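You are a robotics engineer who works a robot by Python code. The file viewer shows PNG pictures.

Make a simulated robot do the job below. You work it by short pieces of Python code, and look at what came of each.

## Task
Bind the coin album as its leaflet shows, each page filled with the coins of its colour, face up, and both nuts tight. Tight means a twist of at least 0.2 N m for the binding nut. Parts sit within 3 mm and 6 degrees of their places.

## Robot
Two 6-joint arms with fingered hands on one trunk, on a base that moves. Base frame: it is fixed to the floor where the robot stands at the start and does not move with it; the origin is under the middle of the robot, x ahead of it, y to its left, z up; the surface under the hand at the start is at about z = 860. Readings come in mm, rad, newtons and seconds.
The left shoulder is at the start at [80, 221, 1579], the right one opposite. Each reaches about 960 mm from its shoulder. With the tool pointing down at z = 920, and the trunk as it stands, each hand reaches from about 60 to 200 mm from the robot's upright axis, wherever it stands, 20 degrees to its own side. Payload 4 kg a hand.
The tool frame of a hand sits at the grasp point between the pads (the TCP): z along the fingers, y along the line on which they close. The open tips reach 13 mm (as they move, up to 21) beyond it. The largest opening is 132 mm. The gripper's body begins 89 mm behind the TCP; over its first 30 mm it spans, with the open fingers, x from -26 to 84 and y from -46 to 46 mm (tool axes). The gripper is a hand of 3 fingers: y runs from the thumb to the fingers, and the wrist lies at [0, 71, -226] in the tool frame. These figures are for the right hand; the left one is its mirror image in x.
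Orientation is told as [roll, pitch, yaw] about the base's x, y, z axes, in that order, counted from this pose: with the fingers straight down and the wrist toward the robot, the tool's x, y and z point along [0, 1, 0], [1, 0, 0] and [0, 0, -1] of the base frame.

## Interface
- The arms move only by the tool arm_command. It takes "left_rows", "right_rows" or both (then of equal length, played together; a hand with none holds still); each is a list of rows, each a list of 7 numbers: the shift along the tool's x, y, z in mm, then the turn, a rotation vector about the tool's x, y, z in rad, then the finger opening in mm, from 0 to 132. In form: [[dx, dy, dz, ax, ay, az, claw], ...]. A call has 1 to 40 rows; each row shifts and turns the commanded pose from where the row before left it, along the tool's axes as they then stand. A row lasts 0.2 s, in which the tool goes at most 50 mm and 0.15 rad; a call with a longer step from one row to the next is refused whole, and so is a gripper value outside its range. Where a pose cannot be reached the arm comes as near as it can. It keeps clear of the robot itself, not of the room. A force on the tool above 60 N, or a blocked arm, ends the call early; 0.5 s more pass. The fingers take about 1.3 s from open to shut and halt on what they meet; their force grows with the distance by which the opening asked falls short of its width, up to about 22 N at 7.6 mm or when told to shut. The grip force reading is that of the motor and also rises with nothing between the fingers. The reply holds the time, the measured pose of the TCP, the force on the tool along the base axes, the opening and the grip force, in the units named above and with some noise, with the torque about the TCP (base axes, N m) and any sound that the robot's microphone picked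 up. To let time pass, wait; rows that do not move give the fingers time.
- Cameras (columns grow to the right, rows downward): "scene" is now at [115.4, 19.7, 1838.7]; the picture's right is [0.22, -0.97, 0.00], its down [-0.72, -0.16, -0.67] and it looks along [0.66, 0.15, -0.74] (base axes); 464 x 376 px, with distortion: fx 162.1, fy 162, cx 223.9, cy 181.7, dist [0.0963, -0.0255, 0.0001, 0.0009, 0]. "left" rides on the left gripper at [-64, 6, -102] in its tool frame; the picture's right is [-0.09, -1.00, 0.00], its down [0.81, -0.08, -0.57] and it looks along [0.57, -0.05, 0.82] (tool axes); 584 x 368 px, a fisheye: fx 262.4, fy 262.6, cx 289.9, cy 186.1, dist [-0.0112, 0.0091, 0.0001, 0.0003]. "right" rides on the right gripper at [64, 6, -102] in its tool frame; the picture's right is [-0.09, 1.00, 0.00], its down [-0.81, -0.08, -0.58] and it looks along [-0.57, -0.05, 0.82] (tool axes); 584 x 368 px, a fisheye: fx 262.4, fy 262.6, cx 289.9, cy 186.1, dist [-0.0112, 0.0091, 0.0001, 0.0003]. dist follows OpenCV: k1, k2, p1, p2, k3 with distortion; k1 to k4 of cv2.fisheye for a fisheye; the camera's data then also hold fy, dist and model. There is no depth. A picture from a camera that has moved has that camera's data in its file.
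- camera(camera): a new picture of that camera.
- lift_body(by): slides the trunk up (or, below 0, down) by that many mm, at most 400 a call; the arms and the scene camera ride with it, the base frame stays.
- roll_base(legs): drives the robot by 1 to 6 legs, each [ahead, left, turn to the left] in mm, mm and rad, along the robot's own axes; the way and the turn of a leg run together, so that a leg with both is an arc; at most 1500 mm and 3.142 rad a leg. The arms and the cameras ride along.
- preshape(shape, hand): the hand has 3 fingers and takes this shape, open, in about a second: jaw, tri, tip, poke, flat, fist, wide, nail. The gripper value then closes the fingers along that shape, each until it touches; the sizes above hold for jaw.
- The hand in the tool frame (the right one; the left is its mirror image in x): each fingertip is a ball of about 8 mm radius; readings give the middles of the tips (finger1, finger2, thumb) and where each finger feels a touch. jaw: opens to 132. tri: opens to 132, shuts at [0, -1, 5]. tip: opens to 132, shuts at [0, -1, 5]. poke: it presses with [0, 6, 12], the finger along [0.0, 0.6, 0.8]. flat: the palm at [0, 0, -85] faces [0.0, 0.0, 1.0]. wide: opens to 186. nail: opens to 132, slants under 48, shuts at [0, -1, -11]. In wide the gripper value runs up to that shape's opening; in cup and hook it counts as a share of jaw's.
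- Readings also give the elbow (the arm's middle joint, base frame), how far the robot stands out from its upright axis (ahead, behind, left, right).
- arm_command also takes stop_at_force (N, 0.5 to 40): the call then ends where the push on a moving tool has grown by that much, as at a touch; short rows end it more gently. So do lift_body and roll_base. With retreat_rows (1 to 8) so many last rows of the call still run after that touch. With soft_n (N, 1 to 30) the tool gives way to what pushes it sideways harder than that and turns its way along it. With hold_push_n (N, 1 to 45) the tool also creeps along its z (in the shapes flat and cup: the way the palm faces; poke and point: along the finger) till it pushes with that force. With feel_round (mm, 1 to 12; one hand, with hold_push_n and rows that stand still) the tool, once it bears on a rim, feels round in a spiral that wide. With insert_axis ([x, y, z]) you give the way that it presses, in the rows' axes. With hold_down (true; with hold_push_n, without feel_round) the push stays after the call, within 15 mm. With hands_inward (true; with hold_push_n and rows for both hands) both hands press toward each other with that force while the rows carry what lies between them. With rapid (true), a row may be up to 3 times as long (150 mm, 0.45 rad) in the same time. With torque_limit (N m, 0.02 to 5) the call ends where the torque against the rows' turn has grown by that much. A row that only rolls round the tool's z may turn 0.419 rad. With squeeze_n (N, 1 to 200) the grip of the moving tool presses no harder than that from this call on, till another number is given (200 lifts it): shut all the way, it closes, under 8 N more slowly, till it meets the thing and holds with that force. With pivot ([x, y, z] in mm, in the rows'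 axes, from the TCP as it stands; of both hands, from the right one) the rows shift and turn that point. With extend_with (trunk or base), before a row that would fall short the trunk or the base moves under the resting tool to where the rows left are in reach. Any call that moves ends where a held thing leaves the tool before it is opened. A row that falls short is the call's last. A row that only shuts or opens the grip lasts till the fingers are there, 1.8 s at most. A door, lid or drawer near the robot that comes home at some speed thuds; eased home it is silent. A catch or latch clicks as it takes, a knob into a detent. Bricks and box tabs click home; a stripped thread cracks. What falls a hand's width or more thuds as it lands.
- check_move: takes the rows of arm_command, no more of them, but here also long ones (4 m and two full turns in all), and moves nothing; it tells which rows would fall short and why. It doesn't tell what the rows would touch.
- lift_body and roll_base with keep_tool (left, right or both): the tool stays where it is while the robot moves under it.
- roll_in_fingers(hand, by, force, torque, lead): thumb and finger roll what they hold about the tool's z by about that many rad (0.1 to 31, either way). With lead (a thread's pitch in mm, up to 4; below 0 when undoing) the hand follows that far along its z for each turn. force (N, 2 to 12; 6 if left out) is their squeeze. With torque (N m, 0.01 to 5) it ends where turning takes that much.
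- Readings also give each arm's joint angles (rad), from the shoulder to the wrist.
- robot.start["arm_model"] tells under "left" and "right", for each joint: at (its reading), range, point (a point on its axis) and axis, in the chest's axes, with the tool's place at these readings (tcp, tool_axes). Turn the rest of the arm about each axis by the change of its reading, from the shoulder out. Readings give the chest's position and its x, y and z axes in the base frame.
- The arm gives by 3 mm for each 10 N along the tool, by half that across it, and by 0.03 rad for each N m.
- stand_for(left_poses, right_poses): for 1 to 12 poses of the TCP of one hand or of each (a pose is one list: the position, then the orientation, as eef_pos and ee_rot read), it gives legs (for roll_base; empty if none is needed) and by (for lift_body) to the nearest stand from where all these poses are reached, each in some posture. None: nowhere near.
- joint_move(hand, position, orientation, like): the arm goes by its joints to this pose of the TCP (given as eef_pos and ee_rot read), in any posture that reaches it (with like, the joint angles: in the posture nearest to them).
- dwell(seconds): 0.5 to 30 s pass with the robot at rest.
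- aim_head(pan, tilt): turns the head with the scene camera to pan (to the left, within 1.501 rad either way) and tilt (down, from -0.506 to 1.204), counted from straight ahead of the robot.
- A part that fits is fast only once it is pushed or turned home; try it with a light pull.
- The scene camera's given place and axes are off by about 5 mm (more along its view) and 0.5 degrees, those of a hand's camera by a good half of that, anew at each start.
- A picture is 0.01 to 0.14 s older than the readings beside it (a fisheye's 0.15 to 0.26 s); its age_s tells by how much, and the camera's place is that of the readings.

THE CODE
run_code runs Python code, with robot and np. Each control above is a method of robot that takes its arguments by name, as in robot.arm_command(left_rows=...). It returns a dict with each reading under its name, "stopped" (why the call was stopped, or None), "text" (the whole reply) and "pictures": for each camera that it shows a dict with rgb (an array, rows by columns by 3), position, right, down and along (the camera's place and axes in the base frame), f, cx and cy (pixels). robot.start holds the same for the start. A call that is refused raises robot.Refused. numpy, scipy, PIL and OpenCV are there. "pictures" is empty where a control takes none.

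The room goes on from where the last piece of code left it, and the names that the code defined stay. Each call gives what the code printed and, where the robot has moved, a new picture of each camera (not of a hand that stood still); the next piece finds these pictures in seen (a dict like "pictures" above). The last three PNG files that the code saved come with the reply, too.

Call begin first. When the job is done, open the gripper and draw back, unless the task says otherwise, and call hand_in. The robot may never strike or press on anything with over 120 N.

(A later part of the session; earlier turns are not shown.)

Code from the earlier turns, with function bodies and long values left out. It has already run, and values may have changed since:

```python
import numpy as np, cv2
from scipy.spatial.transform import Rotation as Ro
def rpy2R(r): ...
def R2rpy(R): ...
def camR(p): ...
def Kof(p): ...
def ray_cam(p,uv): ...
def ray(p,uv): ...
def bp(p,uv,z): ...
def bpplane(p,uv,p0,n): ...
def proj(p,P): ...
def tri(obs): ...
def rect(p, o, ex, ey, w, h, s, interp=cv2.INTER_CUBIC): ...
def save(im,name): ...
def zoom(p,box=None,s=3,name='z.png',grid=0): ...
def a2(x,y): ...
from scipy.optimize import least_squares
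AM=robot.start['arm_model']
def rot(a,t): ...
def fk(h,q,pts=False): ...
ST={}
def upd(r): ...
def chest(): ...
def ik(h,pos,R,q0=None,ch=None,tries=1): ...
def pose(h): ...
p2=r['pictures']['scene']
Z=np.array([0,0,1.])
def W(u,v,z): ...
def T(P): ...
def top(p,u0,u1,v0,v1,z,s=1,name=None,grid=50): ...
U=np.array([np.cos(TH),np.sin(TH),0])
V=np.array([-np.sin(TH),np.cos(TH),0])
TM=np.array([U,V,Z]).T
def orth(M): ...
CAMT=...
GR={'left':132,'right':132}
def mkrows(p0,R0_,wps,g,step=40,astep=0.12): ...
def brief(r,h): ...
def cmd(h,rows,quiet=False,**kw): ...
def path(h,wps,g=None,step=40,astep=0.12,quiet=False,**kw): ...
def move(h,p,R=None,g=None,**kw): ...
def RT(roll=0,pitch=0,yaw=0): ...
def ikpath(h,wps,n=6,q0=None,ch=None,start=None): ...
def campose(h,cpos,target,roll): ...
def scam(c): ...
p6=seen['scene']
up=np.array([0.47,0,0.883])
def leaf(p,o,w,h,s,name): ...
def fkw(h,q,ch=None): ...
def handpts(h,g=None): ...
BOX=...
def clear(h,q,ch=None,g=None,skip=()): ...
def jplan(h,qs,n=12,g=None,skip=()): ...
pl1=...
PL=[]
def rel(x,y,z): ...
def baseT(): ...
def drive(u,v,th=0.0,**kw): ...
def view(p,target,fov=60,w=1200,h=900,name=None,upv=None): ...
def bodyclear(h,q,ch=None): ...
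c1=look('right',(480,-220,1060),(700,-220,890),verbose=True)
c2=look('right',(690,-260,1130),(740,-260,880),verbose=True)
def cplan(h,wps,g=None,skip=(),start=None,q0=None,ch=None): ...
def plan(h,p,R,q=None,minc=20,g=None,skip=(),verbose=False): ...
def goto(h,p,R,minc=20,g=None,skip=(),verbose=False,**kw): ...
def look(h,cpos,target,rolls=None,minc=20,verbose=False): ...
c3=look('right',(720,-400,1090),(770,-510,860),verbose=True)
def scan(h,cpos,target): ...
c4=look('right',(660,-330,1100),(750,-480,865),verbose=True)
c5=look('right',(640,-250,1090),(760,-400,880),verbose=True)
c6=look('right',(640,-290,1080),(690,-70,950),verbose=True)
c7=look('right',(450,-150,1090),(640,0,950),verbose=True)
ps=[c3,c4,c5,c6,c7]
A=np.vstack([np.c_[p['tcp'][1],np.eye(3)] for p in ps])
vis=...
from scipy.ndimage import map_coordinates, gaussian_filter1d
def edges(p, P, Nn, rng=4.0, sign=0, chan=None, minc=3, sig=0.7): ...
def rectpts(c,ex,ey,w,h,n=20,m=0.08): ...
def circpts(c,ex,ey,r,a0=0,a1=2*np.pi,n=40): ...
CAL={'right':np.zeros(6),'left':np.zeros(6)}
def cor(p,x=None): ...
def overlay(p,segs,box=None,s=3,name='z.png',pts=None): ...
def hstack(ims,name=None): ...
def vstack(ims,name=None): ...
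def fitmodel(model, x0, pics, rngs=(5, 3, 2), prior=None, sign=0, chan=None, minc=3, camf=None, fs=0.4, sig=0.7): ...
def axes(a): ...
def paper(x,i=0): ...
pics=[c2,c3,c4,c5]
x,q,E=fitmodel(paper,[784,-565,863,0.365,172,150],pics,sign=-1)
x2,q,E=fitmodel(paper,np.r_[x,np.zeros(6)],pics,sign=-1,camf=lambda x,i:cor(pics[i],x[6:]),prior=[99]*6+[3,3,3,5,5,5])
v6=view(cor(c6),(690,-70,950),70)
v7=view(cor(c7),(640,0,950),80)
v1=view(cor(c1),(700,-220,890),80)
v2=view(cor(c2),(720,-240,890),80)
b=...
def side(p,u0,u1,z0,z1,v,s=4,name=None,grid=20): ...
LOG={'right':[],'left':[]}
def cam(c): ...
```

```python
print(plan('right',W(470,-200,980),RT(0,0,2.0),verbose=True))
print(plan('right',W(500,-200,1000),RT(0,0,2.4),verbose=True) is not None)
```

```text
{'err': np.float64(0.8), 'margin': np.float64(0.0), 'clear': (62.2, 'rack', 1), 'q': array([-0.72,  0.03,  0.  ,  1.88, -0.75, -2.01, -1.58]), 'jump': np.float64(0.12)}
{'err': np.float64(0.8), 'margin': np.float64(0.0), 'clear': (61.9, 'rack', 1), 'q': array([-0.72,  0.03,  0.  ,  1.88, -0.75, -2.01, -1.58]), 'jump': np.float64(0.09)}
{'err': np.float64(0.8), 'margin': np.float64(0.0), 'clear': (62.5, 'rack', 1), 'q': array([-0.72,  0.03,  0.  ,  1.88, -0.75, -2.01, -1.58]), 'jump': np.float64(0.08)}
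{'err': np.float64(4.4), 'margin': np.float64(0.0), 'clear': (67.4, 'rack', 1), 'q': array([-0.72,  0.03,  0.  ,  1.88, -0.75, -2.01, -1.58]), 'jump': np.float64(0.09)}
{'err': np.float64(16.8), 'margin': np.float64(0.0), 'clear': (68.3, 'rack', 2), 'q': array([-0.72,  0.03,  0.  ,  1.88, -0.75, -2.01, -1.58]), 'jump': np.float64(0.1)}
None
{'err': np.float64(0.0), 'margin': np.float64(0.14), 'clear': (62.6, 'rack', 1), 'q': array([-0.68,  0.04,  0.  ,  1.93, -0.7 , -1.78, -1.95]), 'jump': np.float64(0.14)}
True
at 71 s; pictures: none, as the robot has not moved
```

```python
goto('right',W(480,-210,990),RT(0,0,2.4))
def grip(h,g,n=1,**kw): return cmd(h,[[0,0,0,0,0,0,g]]*n,**kw)
FT={}
for sh,gs in (('wide',(186,170,160,150,140,100)),('jaw',(132,70,60,30,15,0)),('tip',(60,30,0)),('tri',(60,30,0)),('nail',(60,40,26,0))):
    r=upd(robot.preshape(shape=sh,hand='right'))
    for g in gs:
        r=grip('right',g,quiet=True); r=upd(robot.dwell(seconds=0.5)); FT[sh,g]=(r['right_width'],r['right_fingertips'],cam('right')); print(sh,g,*FT[sh,g][:2])
def tile(keys,name): vstack([hstack([FT[k][2]['rgb'] for k in keys[i:i+3]]) for i in range(0,len(keys),3)],name)
ks=list(FT); tile(ks[:12],'a.png'); tile(ks[12:],'b.png')
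```

```text
t=73.2 right T=[ 482.7 -210.6  989.3] rpyT=[0.003, 0.0, 2.399] F=[ 0.5 -0.7  0.1] w=131.8 gf=0.2 stop=None
wide 186 186.2 [[12.6, 102.6, -13.1], [-10.9, 103.0, -12.7], [-0.7, -103.0, -14.5]]
wide 170 172.2 [[11.9, 93.0, -7.3], [-11.3, 93.1, -6.6], [0.2, -95.3, -7.6]]
wide 160 159.2 [[11.5, 88.2, -3.7], [-12.4, 88.6, -4.1], [0.5, -89.5, -5.4]]
wide 150 149.5 [[11.6, 83.1, -0.3], [-12.0, 82.2, 0.0], [0.6, -84.2, -1.1]]
wide 140 137.0 [[11.8, 77.6, 3.3], [-12.0, 77.8, 2.9], [-0.4, -78.6, 2.2]]
wide 100 102.1 [[12.7, 58.6, 6.1], [-12.3, 57.9, 6.2], [-0.3, -59.1, 5.1]]
jaw 132 131.9 [[11.7, 73.4, 5.1], [-11.6, 74.6, 4.8], [-0.4, -75.3, 3.5]]
jaw 70 69.1 [[12.3, 43.3, 4.9], [-12.3, 42.8, 4.8], [0.7, -43.6, 4.2]]
jaw 60 59.5 [[12.2, 38.7, 4.7], [-11.5, 37.8, 5.4], [-0.7, -39.0, 4.1]]
jaw 30 30.3 [[11.7, 22.4, 4.2], [-12.1, 22.1, 5.2], [0.2, -24.6, 3.7]]
jaw 15 13.9 [[12.5, 15.3, 5.0], [-12.4, 15.0, 4.2], [-0.3, -16.8, 4.3]]
jaw 0 0.1 [[12.1, 1.3, 3.2], [-11.9, 2.1, 4.0], [-0.5, -0.6, 1.3]]
tip 60 60.0 [[11.9, 38.1, 4.8], [-12.2, 38.0, 4.8], [0.2, -39.6, 3.5]]
tip 30 28.3 [[12.7, 23.1, 4.6], [-11.5, 23.7, 4.9], [-0.1, -24.0, 4.8]]
tip 0 0.1 [[12.6, 2.9, 3.9], [-12.1, 2.9, 3.2], [-0.3, 0.0, 1.3]]
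tri 60 59.5 [[11.9, 37.9, 4.6], [-11.9, 37.5, 5.5], [0.1, -39.4, 3.7]]
tri 30 29.6 [[11.9, 23.7, 5.2], [-11.4, 22.1, 5.0], [-0.5, -24.4, 3.6]]
tri 0 0.0 [[11.7, 2.6, 4.5], [-12.4, 1.1, 4.5], [0.5, -1.3, 0.9]]
nail 60 59.7 [[11.7, 37.7, -3.0], [-11.9, 38.2, -3.4], [-0.4, -39.0, -3.7]]
nail 40 39.5 [[12.7, 27.9, -9.9], [-11.9, 28.2, -10.5], [0.1, -29.0, -11.9]]
nail 26 26.0 [[11.4, 21.3, -10.6], [-11.2, 21.3, -11.2], [0.1, -22.2, -12.2]]
nail 0 0.1 [[12.1, 3.7, -11.7], [-11.7, 2.9, -12.3], [-0.1, -3.2, -14.1]]
at 119 s; pictures: scene, right, a.png, b.png
```

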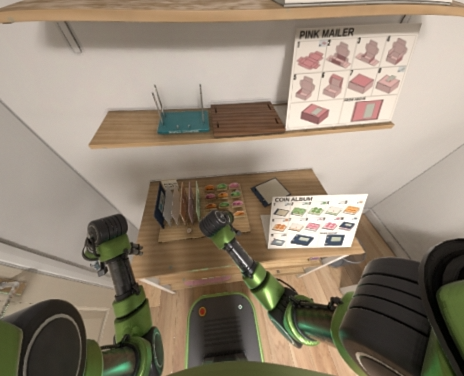

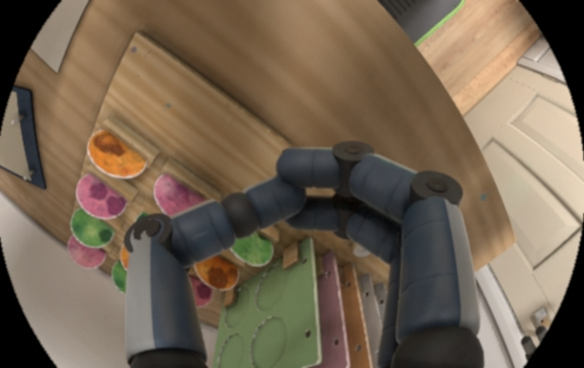

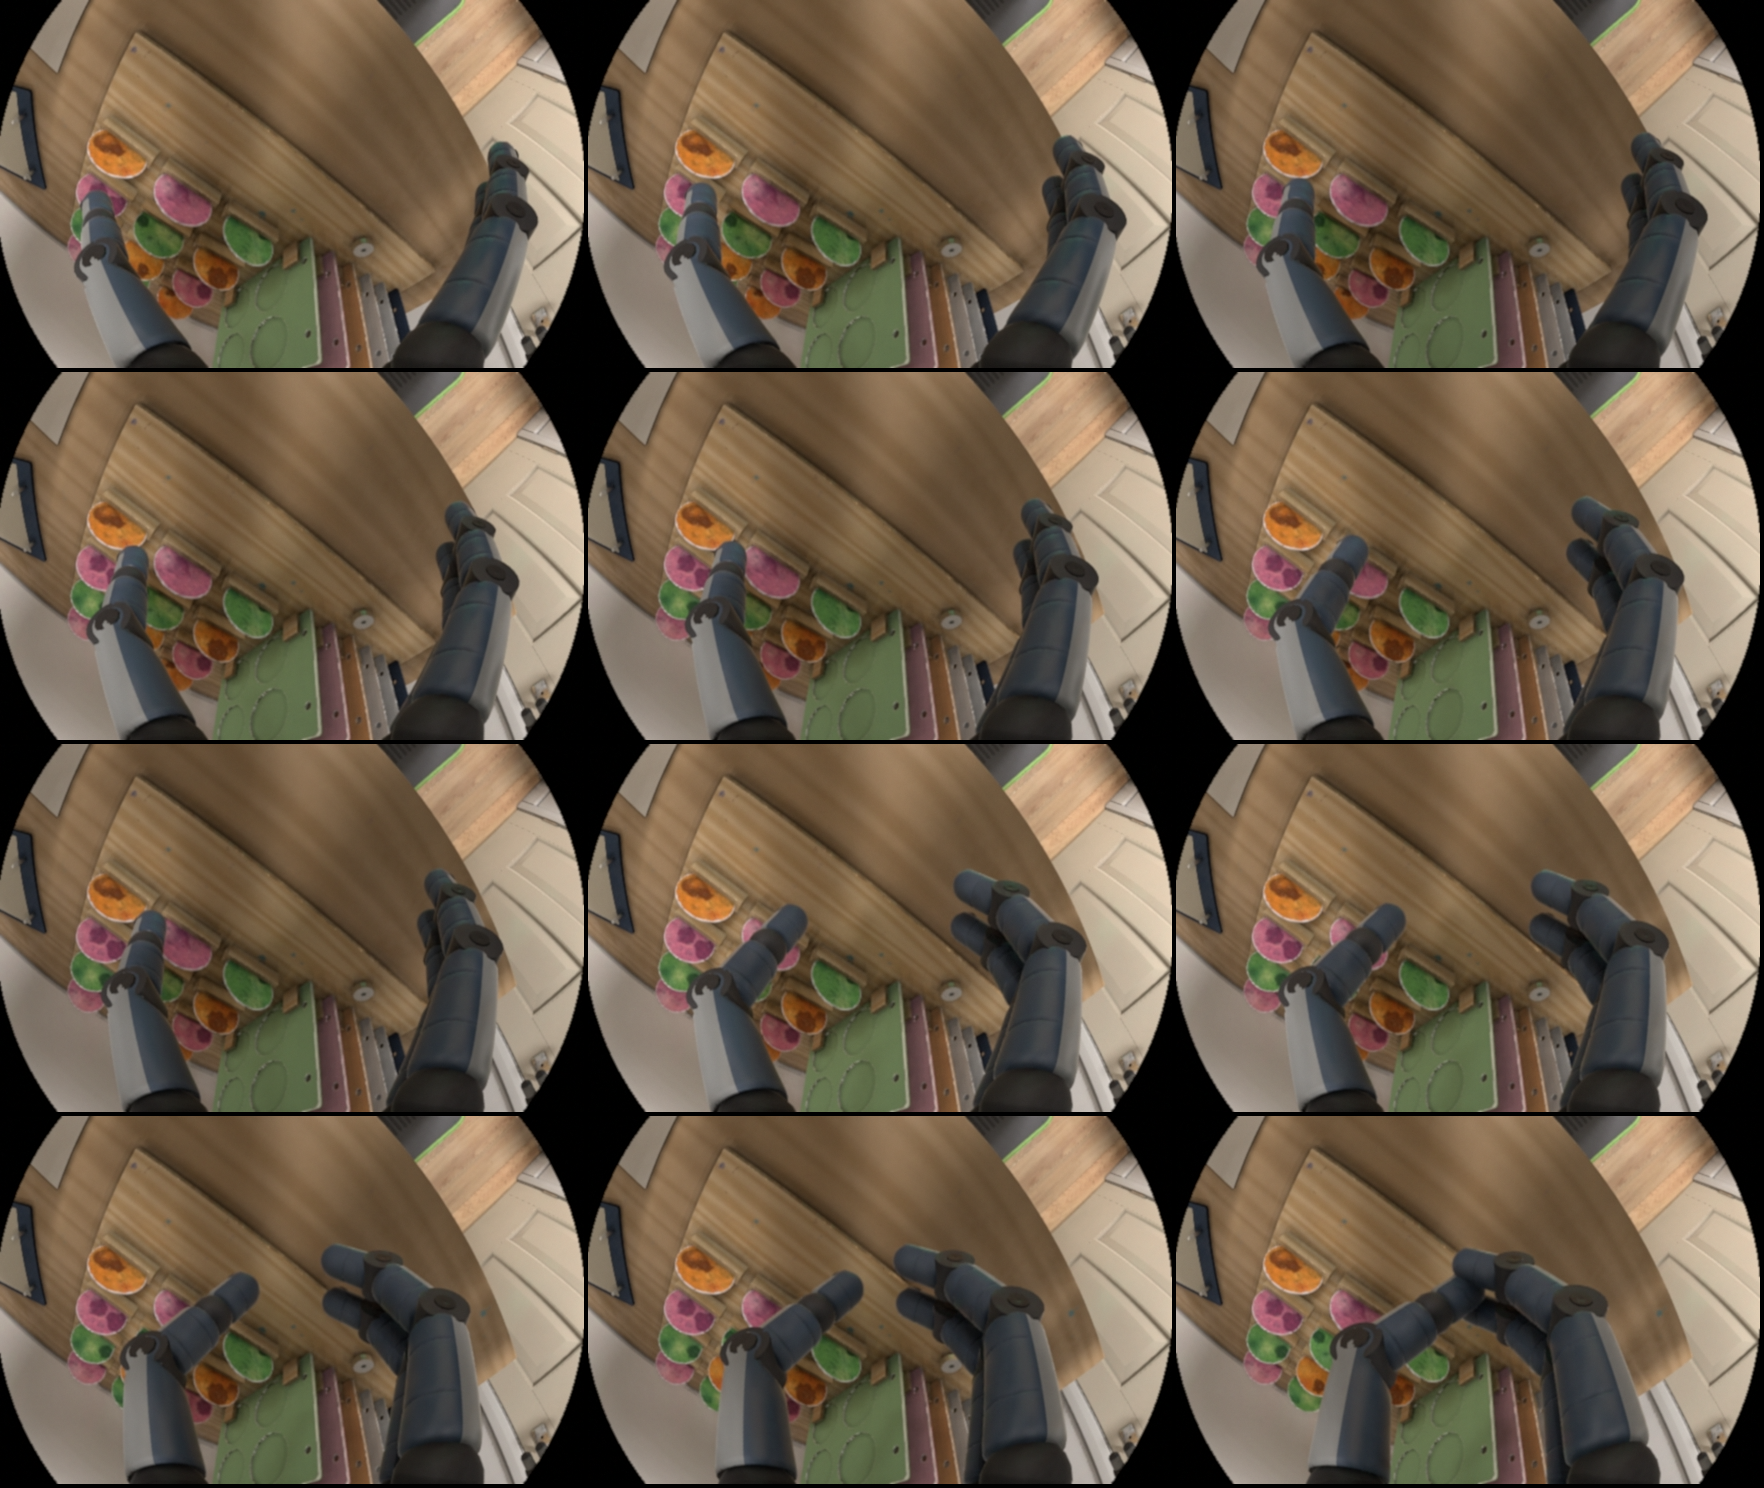

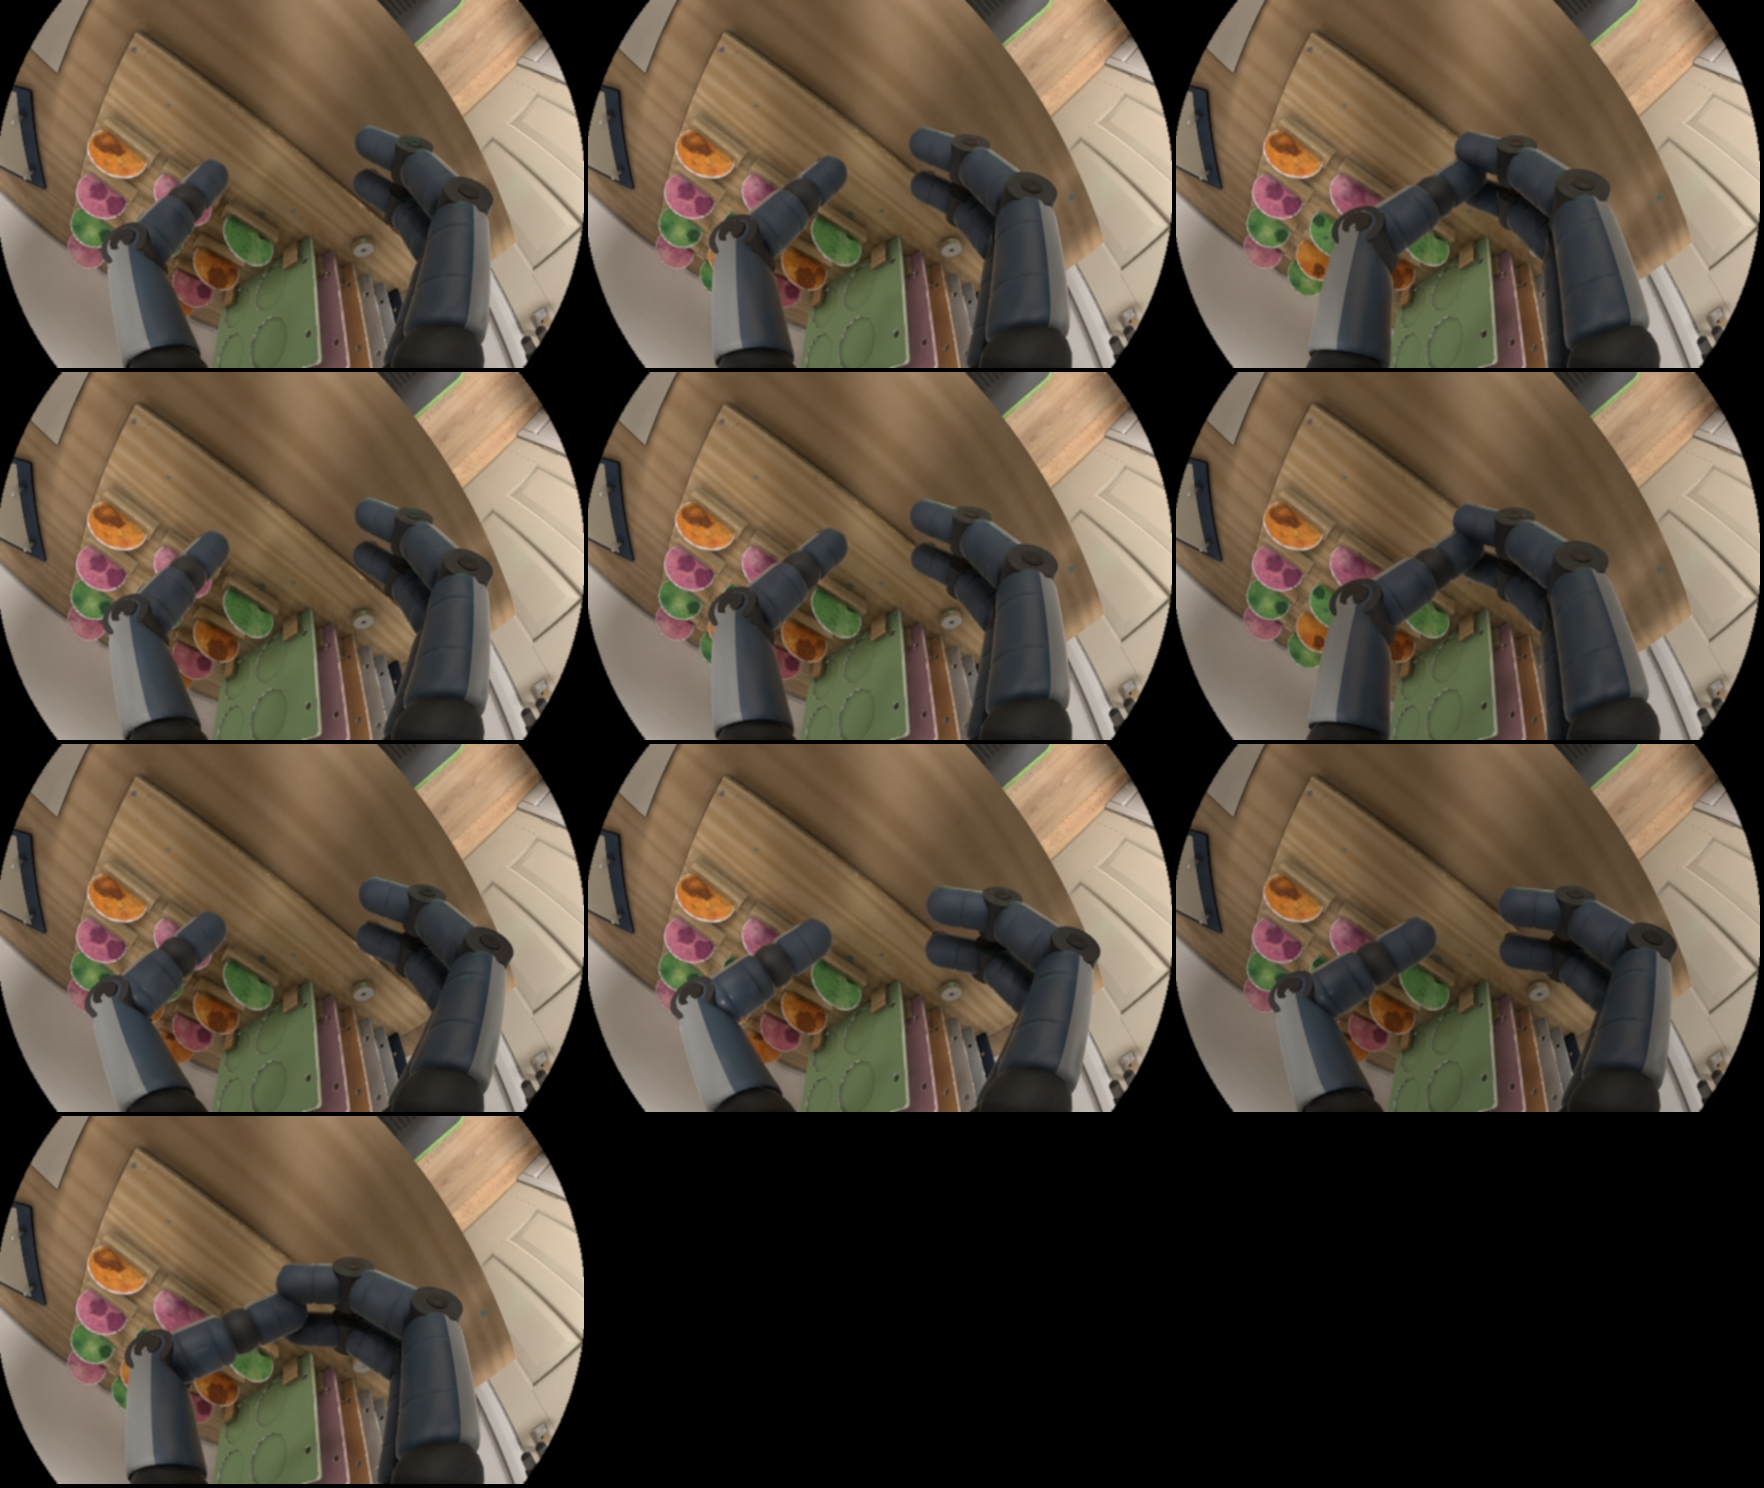

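```python
def mount(h):
    L=LOG[h]; seenp=[];cs=[];rs=[]
    for (tp,tR),cp,cR in L:
        if any(np.linalg.norm(tp-a)<15 and np.abs(tR-b).max()<0.1 for a,b in seenp): continue
        seenp.append((tp,tR)); cs.append(tR.T@(cp-tp)); rs.append(Ro.from_matrix(CAMT[h][1].T@tR.T@cR).as_rotvec())
    return np.mean(cs,0),CAMT[h][1]@Ro.from_rotvec(np.mean(rs,0)).as_matrix(),len(cs)
MT={'right':mount('right')[:2],'left':CAMT['left']}
def tpose(p):
    c,M=MT[p['hand']]; R=camR(p)@M.T; return np.array(p['position'])-R@c,R
def toolview(p,x,s=5,tips=None,y0=-110,y1=110,z0=-70,z1=25):
    tp,tR=tpose(p); im=rect(cor(p),tp+tR@[x,y0,z0],tR[:,1],tR[:,2],y1-y0,z1-z0,s).copy()
    for y in range(-100,101,10):
        X=int((y-y0)*s); cv2.line(im,(X,0),(X,10),(255,255,0),1); cv2.putText(im,str(y),(X-12,22),0,0.4,(255,255,0),1)
        for z in range(-60,21,10): cv2.circle(im,(X,int((z-z0)*s)),1,(255,255,0),-1)
    for z in range(-60,21,10): cv2.putText(im,str(z),(2,int((z-z0)*s)+4),0,0.4,(255,255,0),1)
    if tips:
        for t in tips:
            if abs(t[0]-x)<5: cv2.circle(im,(int((t[1]-y0)*s),int((t[2]-z0)*s)),8*s,(255,0,0),1)
    return im
def fingerview(k):
    _,tips,p=FT[k]; a=toolview(p,0,tips=tips); b=toolview(p,12,tips=tips); n=a.shape[1]//2
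    return np.hstack([a[:,:n],b[:,n:]])
vstack([fingerview(k) for k in (('jaw',15),('jaw',30),('wide',150))],'a.png');
```

```text
at 119 s; pictures: a.png
```

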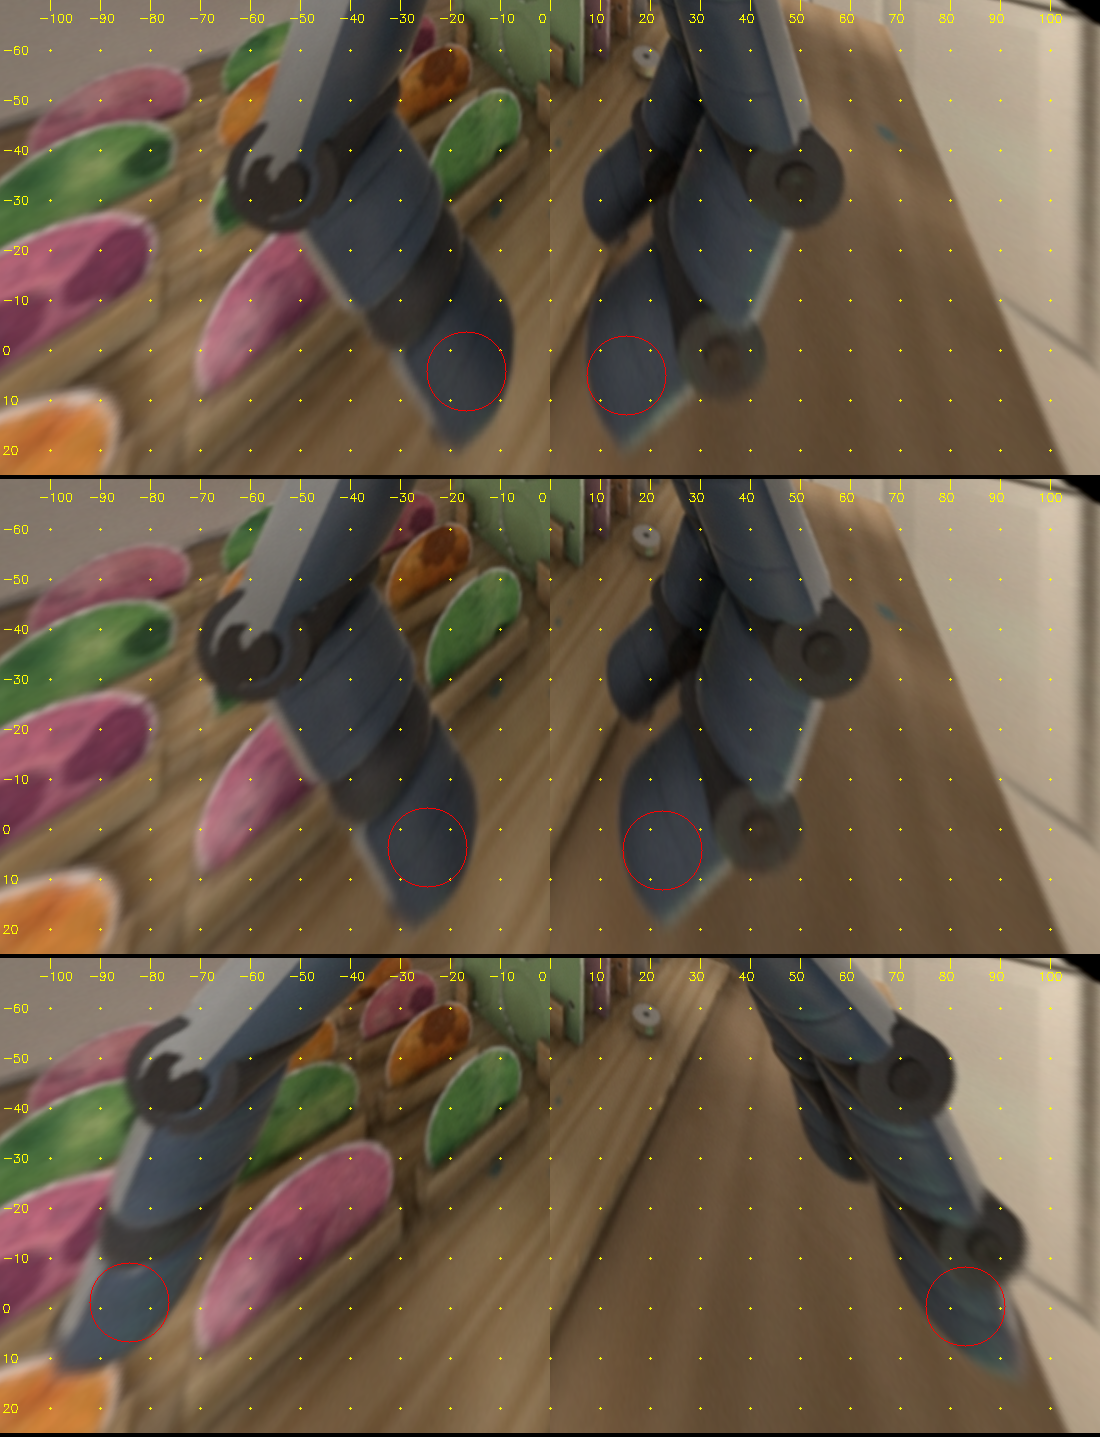

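```python
for p in PL+[pl1]: p['hand']='right'
o=W(425,-410,860); upW=W(*up)
def lp(org,x,y,s): return W(*org)-V*x/s-upW*y/s
o0=np.array([425,-410,860])
obs={'TL':[(PL[0],proj(PL[0],lp(o0+up*320,162,83,5))[0])],'BL':[(PL[1],proj(PL[1],lp(o0+up*190,98,933,5))[0]),(pl1,proj(pl1,lp(o0+up*340,50,1010,3))[0])],
     'TR':[(pl1,proj(pl1,lp(o0+up*340,1385,116,3))[0])]}
obs['TL']+=[(p2,np.array((634,561))/2),(p6,(243,181))]; obs['TR']+=[(p2,np.array((846,575))/2),(p6,(311,183))]
obs['BL']+=[(p2,np.array((636,709))/2)]
for k,v in obs.items():
    X,e=tri([(cor(p) if 'hand' in p else p,u) for p,u in v]); print(k,T(X),e)
top(cor(c2),480,900,-700,-60,860,2,'a.png',grid=20);
top(cor(c1),400,900,-700,-60,860,2,'b.png',grid=20);
```

```text
TL [ 568.03 -437.08 1125.29] [array([ 4.5, -4. ]), array([ 0.3, -0.7]), array([ 0.4, -0.1])]
BL [ 424.4  -427.68  861.88] [array([ 2.5, -4. ]), array([-0.5, -2.1]), array([ 0.1, -2.3])]
TR [ 544.44 -854.49 1126.76] [array([-0.2, -0.7]), array([0.7, 0. ]), array([-0.3, -0. ])]
at 119 s; pictures: a.png, b.png
```

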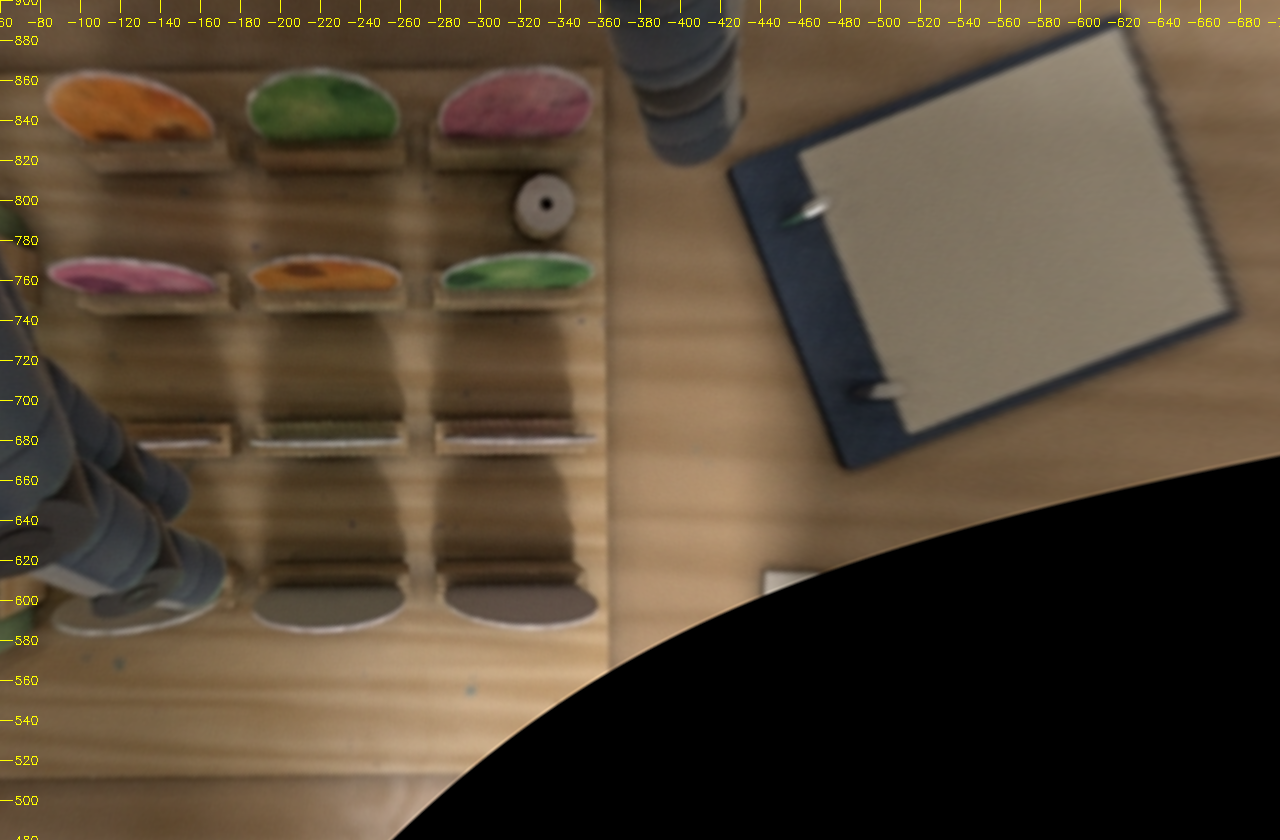

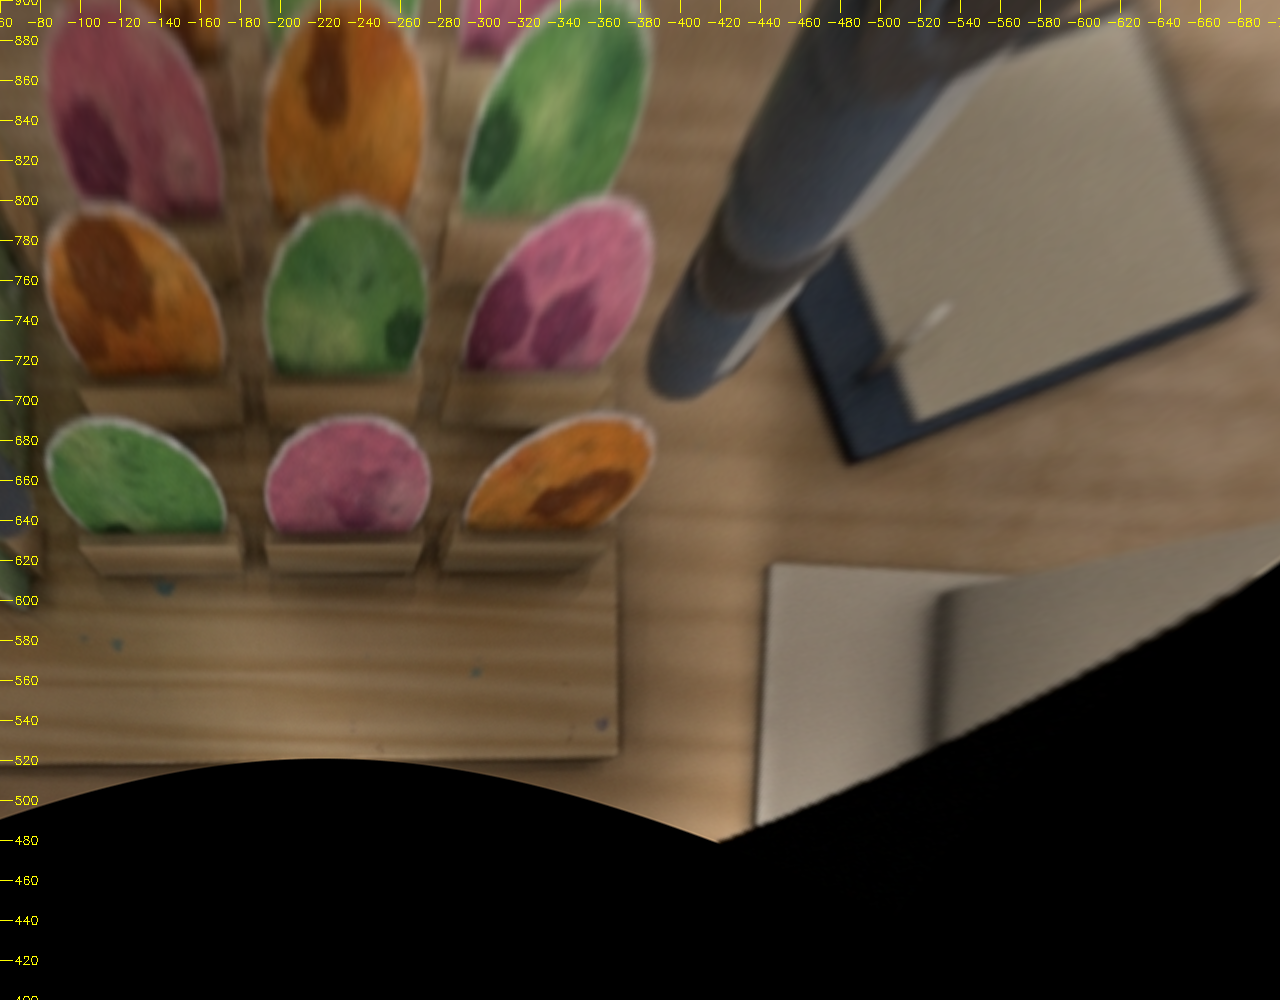

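```python
for k in list(BOX):
    if k.startswith('leaf'): del BOX[k]
for i in range(14):
    z0=860+i*19; u0=424+(z0-860)*144/266
    BOX['leaf%d'%i]=([u0-25,-860,z0],[u0+14,-430-i*0.4,z0+19])
    BOX['leafs%d'%i]=([u0,-800,z0],[max(u0+14,612-i*4),-515,z0+19])
BOX['leaffoot']=([420,-875,860],[617,-432,866])
def handpts(h,g=None):
    if g is None: g=GR[h]
    sx=1 if h=='right' else -1
    o=g/2+8; d=min(o+15,30+g*0.3) if g<132 else o-8; k=38+g*0.17; zt=5 if g<135 else 5-(g-135)*0.36
    L=[[12,o,zt,8],[-12,o,zt,8],[0,-o,zt,8],[12,d,zt-23,10],[-12,d,zt-23,10],[0,-d,zt-23,11],[12,k,-50,12],[-12,k,-50,12],[0,-k-3,-48,13],
       [0,20,-105,30],[0,-20,-105,30],[64*sx,6,-110,24],[0,0,-145,42],[0,35,-183,44],[0,71,-226,52]]
    return np.array(L,float)
def clear(h,q,ch=None,g=None,skip=()):
    p,R,P=fkw(h,q,ch); H=handpts(h,g)
    t=np.linspace(0,1,10)[:,None]
    S=np.vstack([np.c_[p+H[:,:3]@R.T,H[:,3]],np.c_[P[2]*(1-t)+P[4]*t,55-12*t],np.c_[P[1]*(1-t)+P[2]*t,65+0*t]])
    C=T(S[:,:3]); ks=[k for k in BOX if k not in skip]
    a=np.array([BOX[k][0] for k in ks])[:,None,:]; b=np.array([BOX[k][1] for k in ks])[:,None,:]
    d=np.linalg.norm(np.maximum(0,np.maximum(a-C,C-b)),axis=2)-S[:,3]
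    i,j=np.unravel_index(d.argmin(),d.shape)
    return (round(float(d[i,j]),1),ks[i],int(j))
def CH(u,v,th,z): 
    R=TM@rot([0,0,1],th); return W(u,v,z)+R@[3,0,0],R
def umax(th): return 380-(130*abs(np.cos(th))+125*abs(np.sin(th))+120)-15
AL=0.365
res=[]
for th in (0.3,0.5,0.7,0.85):
  for v in (-250,-180,-110,-40,30):
    for z in (1380,1440,1500,1560):
        ch=CH(umax(th),v,th,z); out=[]
        q0=[0.5+th,0.7,0,0.8,0,-1.2,-2.0]
        for zz in (868,950):
            e,q,m=ik('right',W(779,-551,zz),RT(0,0,np.pi+AL),q0,ch); out.append((e,m,clear('right',q,ch,g=153,skip=('table',)),q))
        if max(o[0] for o in out)<0.5: res.append((min(o[2][0] for o in out),th,round(umax(th)),v,z,round(min(o[1] for o in out),2),out[0][2],out[0][3]))
res.sort(key=lambda a:-a[0])
for r_ in res[:25]: print(r_)
```

```text
at 119 s; pictures: none, as the robot has not moved
```

```python
P=np.array(AM['right']['point']); print(np.linalg.norm(P[3]-P[1]),np.linalg.norm(P[5]-P[3]))
for th in (0.5,0.85):
  for v in (-350,-250,-110):
    for z in (1300,1400,1500):
        ch=CH(umax(th),v,th,z)
        e,q,m=ik('right',W(779,-551,868),RT(0,0,np.pi+AL),[0.5+th,0.7,0,0.8,0,-1.2,-2.0],ch)
        print(th,v,z,round(e,1),q,round(m,2),clear('right',q,ch,g=153,skip=('table',)),T(fkw('right',q,ch)[2][1]))
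```

```text
376.9331638367736 344.0531644964191
0.5 -350 1300 109.2 [ 0.5   0.28  0.    1.81 -0.08 -1.35 -3.  ] 0.0 (-51.0, 'leaf7', 18) [ 245.93 -507.54 1300.2 ]
0.5 -350 1400 102.0 [ 0.45  0.18  0.    1.6  -0.22 -1.03 -3.  ] 0.0 (-49.7, 'leaf10', 19) [ 245.93 -507.54 1400.2 ]
0.5 -350 1500 90.6 [ 0.44  0.2   0.    1.28 -0.3  -0.72 -3.  ] 0.0 (-48.3, 'leaf12', 20) [ 245.93 -507.54 1500.2 ]
0.5 -250 1300 143.4 [ 0.67  0.31  0.    1.76 -0.08 -1.32 -3.  ] 0.0 (-52.3, 'leaf6', 17) [ 245.94 -407.55 1300.2 ]
0.5 -250 1400 134.6 [ 0.59  0.2   0.    1.54 -0.29 -0.95 -3.  ] 0.0 (-46.7, 'leaf9', 19) [ 245.93 -407.55 1400.2 ]
0.5 -250 1500 119.6 [ 0.58  0.24  0.    1.17 -0.4  -0.62 -3.  ] 0.0 (-46.3, 'leaf12', 20) [ 245.93 -407.54 1500.2 ]
0.5 -110 1300 186.6 [ 0.86  0.42  0.    1.56 -0.14 -1.2  -3.  ] 0.0 (8.0, 'leaf9', 19) [ 245.94 -267.56 1300.2 ]
0.5 -110 1400 173.3 [ 0.78  0.33  0.    1.27 -0.43 -0.76 -3.  ] 0.0 (31.0, 'leaf10', 19) [ 245.94 -267.56 1400.2 ]
0.5 -110 1500 127.3 [ 0.86  0.83  0.    0.03 -0.71 -0.1  -3.  ] 0.0 (21.5, 'leaf13', 19) [ 245.94 -267.56 1500.2 ]
0.85 -350 1300 135.4 [ 0.97  0.2   0.    1.91 -0.08 -1.36 -3.  ] 0.0 (-52.3, 'leaf5', 17) [ 283.67 -438.03 1300.2 ]
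0.85 -350 1400 126.6 [ 0.89  0.08  0.    1.7  -0.28 -0.99 -3.  ] 0.0 (-49.7, 'leaf9', 19) [ 283.66 -438.02 1400.2 ]
0.85 -350 1500 113.2 [ 0.88  0.09  0.    1.38 -0.37 -0.68 -3.  ] 0.0 (-48.3, 'leaf12', 20) [ 283.66 -438.02 1500.2 ]
0.85 -250 1300 170.0 [ 1.14  0.26  0.    1.81 -0.08 -1.32 -3.  ] 0.0 (-22.8, 'leaf7', 18) [ 283.67 -338.04 1300.2 ]
0.85 -250 1400 159.1 [ 1.04  0.13  0.    1.59 -0.37 -0.87 -3.  ] 0.0 (0.5, 'leaf10', 20) [ 283.67 -338.03 1400.2 ]
0.85 -250 1500 141.5 [ 1.04  0.17  0.    1.21 -0.49 -0.54 -3.  ] 0.0 (-3.8, 'leaf12', 20) [ 283.67 -338.03 1500.2 ]
0.85 -110 1300 211.1 [ 1.31  0.4   0.    1.55 -0.19 -1.14 -3.  ] 0.0 (30.4, 'coins', 19) [ 283.67 -198.05 1300.2 ]
0.85 -110 1400 194.3 [ 1.24  0.31  0.    1.22 -0.55 -0.62 -3.  ] 0.0 (25.6, 'coins', 14) [ 283.67 -198.05 1400.2 ]
0.85 -110 1500 12.2 [ 1.58  0.95  0.    0.03 -2.28  0.87 -1.63] 0.0 (41.2, 'leaf13', 20) [ 283.66 -198.07 1500.2 ]
at 119 s; pictures: none, as the robot has not moved
```

```python
res=[]
for th in (0.3,0.5,0.7,0.85):
  for v in (-250,-180,-110,-40):
    for z in (1320,1380,1440,1500):
        ch=CH(umax(th),v,th,z); out=[]
        q0=[0.8+th,0.7,0,0.8,0.8,-1.2,2.0]
        for zz in (868,950):
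            e,q,m=ik('right',W(779,-551,zz),RT(0,0,np.pi+AL),q0,ch); out.append((e,m,clear('right',q,ch,g=153,skip=('table',)),q))
        if max(o[0] for o in out)<0.5: res.append((min(o[2][0] for o in out),th,round(umax(th)),v,z,round(float(min(o[1] for o in out)),2),out[0][2],out[0][3]))
res.sort(key=lambda a:-a[0])
for r_ in res[:25]: print(r_)
```

```text
(-11.1, 0.85, 65, -110, 1500, 0.29, (-11.1, 'leaf13', 19), array([ 1.57,  0.63,  0.  ,  0.67,  0.71, -1.06,  1.77]))
(-15.6, 0.85, 65, -40, 1440, 0.21, (-15.6, 'leaf13', 19), array([ 1.66,  0.8 ,  0.  ,  0.55,  0.7 , -1.15,  1.73]))
(-17.6, 0.7, 65, -110, 1500, 0.5, (-17.6, 'leaf13', 19), array([ 1.36,  0.59,  0.  ,  0.75,  0.69, -1.05,  1.85]))
(-21.7, 0.5, 71, -110, 1500, 0.75, (-21.7, 'leaf13', 20), array([ 1.09,  0.57,  0.  ,  0.78,  0.66, -1.01,  1.93]))
(-24.4, 0.3, 84, -110, 1500, 0.73, (-24.4, 'leaf13', 20), array([ 0.82,  0.58,  0.  ,  0.77,  0.65, -0.96,  1.98]))
(-29.7, 0.7, 65, -40, 1440, 0.41, (-29.7, 'leaf13', 19), array([ 1.45,  0.73,  0.  ,  0.68,  0.68, -1.16,  1.82]))
(-35.3, 0.85, 65, -40, 1320, 0.21, (-27.4, 'leaf12', 19), array([ 1.66,  0.73,  0.  ,  1.04,  0.63, -1.47,  2.  ]))
(-35.5, 0.85, 65, -180, 1500, 0.39, (-35.5, 'leaf13', 19), array([ 1.48,  0.44,  0.  ,  0.99,  0.64, -1.1 ,  1.95]))
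(-37.2, 0.7, 65, -180, 1500, 0.61, (-37.2, 'leaf13', 19), array([ 1.26,  0.43,  0.  ,  1.02,  0.62, -1.07,  2.02]))
(-37.6, 0.5, 71, -40, 1440, 0.65, (-37.6, 'leaf13', 19), array([ 1.18,  0.68,  0.  ,  0.76,  0.65, -1.14,  1.91]))
(-38.7, 0.5, 71, -180, 1500, 0.76, (-38.7, 'leaf13', 20), array([ 0.97,  0.43,  0.  ,  1.02,  0.59, -1.02,  2.09]))
(-38.8, 0.3, 84, -40, 1440, 0.68, (-38.8, 'leaf13', 19), array([ 0.92,  0.68,  0.  ,  0.78,  0.64, -1.11,  1.97]))
(-40.0, 0.85, 65, -40, 1380, 0.21, (-40.0, 'leaf13', 19), array([ 1.66,  0.73,  0.  ,  0.86,  0.65, -1.33,  1.89]))
(-40.9, 0.3, 84, -180, 1500, 0.7, (-40.9, 'leaf13', 20), array([ 0.7 ,  0.45,  0.  ,  0.98,  0.57, -0.97,  2.16]))
(-42.9, 0.7, 65, -40, 1320, 0.38, (-36.7, 'leaf11', 18), array([ 1.45,  0.69,  0.  ,  1.11,  0.62, -1.47,  2.06]))
(-46.5, 0.7, 65, -40, 1380, 0.41, (-46.5, 'leaf13', 19), array([ 1.45,  0.68,  0.  ,  0.94,  0.63, -1.33,  1.96]))
(-46.7, 0.85, 65, -110, 1380, 0.29, (-41.2, 'leaf12', 19), array([ 1.57,  0.55,  0.  ,  1.17,  0.61, -1.39,  2.04]))
(-47.7, 0.5, 71, -40, 1380, 0.52, (-47.7, 'leaf12', 18), array([ 1.18,  0.65,  0.  ,  1.  ,  0.61, -1.31,  2.03]))
(-47.7, 0.85, 65, -250, 1500, 0.51, (-47.7, 'leaf13', 19), array([ 1.36,  0.32,  0.  ,  1.19,  0.59, -1.09,  2.1 ]))
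(-47.8, 0.7, 65, -250, 1500, 0.7, (-47.8, 'leaf13', 19), array([ 1.14,  0.31,  0.  ,  1.19,  0.56, -1.05,  2.17]))
(-48.3, 0.3, 84, -250, 1500, 0.56, (-48.3, 'leaf13', 20), array([ 0.58,  0.37,  0.  ,  1.1 ,  0.49, -0.94,  2.32]))
(-48.3, 0.5, 71, -250, 1500, 0.62, (-48.3, 'leaf13', 20), array([ 0.85,  0.33,  0.  ,  1.16,  0.52, -0.99,  2.25]))
(-49.7, 0.3, 84, -250, 1380, 0.42, (-49.7, 'leaf10', 19), array([ 0.57,  0.36,  0.  ,  1.47,  0.41, -1.26,  2.49]))
(-49.7, 0.3, 84, -250, 1440, 0.49, (-49.7, 'leaf12', 19), array([ 0.57,  0.35,  0.  ,  1.31,  0.44, -1.11,  2.42]))
(-49.7, 0.3, 84, -180, 1440, 0.61, (-49.7, 'leaf12', 19), array([ 0.7 ,  0.42,  0.  ,  1.21,  0.51, -1.14,  2.27]))
at 119 s; pictures: none, as the robot has not moved
```

```python
def corners(u,v,a,L=210,Wd=163):
    d=np.array([np.sin(a),-np.cos(a)]); e=np.array([np.cos(a),np.sin(a)])
    return np.array([[u,v]+d*L/2*i+e*Wd/2*j for i in(-1,1) for j in (-1,1)])
for a in (0,-0.3,-0.6,-1.0,-1.57):
  for u in (745,790):
    C=corners(u,0,a); v=-385-C[:,1].max(); C=corners(u,v,a)
    best=None
    for th,bv,z in [(t,b,z) for t in (0,0.4,0.8) for b in (-120,-40,40) for z in (1380,1450,1520)]:
        ch=CH(umax(th),bv,th,z); out=[]
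        for q6 in (2.2,-2.2):
            out=[]
            for zz in (868,930):
                e,q,m=ik('right',W(u,v,zz),RT(0,0,np.pi+a),[0.5+th,0.7,0,0.8,0.3*np.sign(q6),-1.2,q6],ch)
                if e>0.5 or m<0.15: break
                out.append((clear('right',q,ch,g=153,skip=('table','tray','coins','leaffoot')),q))
            if len(out)==2:
                c_=min(o[0] for o in out)
                if best is None or c_>best[0]: best=(c_,th,bv,z,out[0][1])
    print(a,u,round(v),'u range',C[:,0].min().round(),C[:,0].max().round(),best)
```

```text
0 745 -490 u range 664.0 826.0 ((-7.0, 'leaf13', 21), 0.8, 40, 1380, array([ 1.63,  0.59,  0.  ,  1.1 ,  0.53, -1.22,  2.25]))
0 790 -490 u range 708.0 872.0 ((19.3, 'leaf13', 20), 0.8, 40, 1450, array([ 1.58,  0.8 ,  0.  ,  0.52,  0.62, -0.88,  2.07]))
-0.3 745 -509 u range 636.0 854.0 ((-4.4, 'leaf13', 21), 0.8, 40, 1380, array([ 1.62,  0.6 ,  0.  ,  1.09,  0.37, -1.09,  2.55]))
-0.3 790 -509 u range 681.0 899.0 ((22.2, 'leaf13', 20), 0.8, 40, 1450, array([ 1.57,  0.81,  0.  ,  0.5 ,  0.45, -0.72,  2.42]))
-0.6 745 -518 u range 618.0 872.0 ((-38.3, 'leaf13', 21), 0, -120, 1520, array([ 0.27,  0.4 ,  0.  ,  1.  , -0.31, -0.75, -2.65]))
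-0.6 790 -518 u range 663.0 917.0 ((17.9, 'leaf13', 20), 0, -40, 1520, array([ 0.38,  0.79,  0.  ,  0.31, -0.34, -0.43, -2.66]))
-1.0 745 -510 u range 613.0 877.0 ((40.0, 'leaf13', 21), 0.8, 40, 1520, array([ 1.54,  0.8 ,  0.  ,  0.29, -0.4 , -0.44, -2.58]))
-1.0 790 -510 u range 658.0 922.0 ((56.6, 'leaf13', 20), 0.8, 40, 1450, array([ 1.49,  0.78,  0.  ,  0.55, -0.32, -0.68, -2.66]))
-1.57 745 -467 u range 640.0 850.0 ((79.5, 'leafs4', 11), 0.8, 40, 1380, array([ 1.43,  0.56,  0.  ,  1.15, -0.57, -1.3 , -2.16]))
-1.57 790 -467 u range 685.0 895.0 ((106.6, 'leaf13', 20), 0.8, 40, 1450, array([ 1.38,  0.77,  0.  ,  0.58, -0.68, -1.03, -1.89]))
at 119 s; pictures: none, as the robot has not moved
```

```python
res=[]
ex,ey=axes(AL)
for th in (0.3,0.5,0.7,0.85):
  for v in (-320,-250,-180,-110):
    for z in (1260,1320,1380,1440,1500):
        ch=CH(umax(th),v,th,z); out=[]
        q0=[0.6+th,0.7,0,0.8,-0.8,-1.5,-0.8]
        for zz in (868,950):
            e,q,m=ik('right',W(779,-551,zz)-ex*20,RT(0,0,AL),q0,ch); out.append((e,m,clear('right',q,ch,g=153,skip=('table',)),q))
        if max(o[0] for o in out)<0.5: res.append((min(o[2][0] for o in out),th,round(umax(th)),v,z,round(float(min(o[1] for o in out)),2),out[0][2],out[0][3],out[1][3]))
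res.sort(key=lambda a:-a[0])
for r_ in res[:25]: print(r_)
```

```text
at 119 s; pictures: none, as the robot has not moved
```

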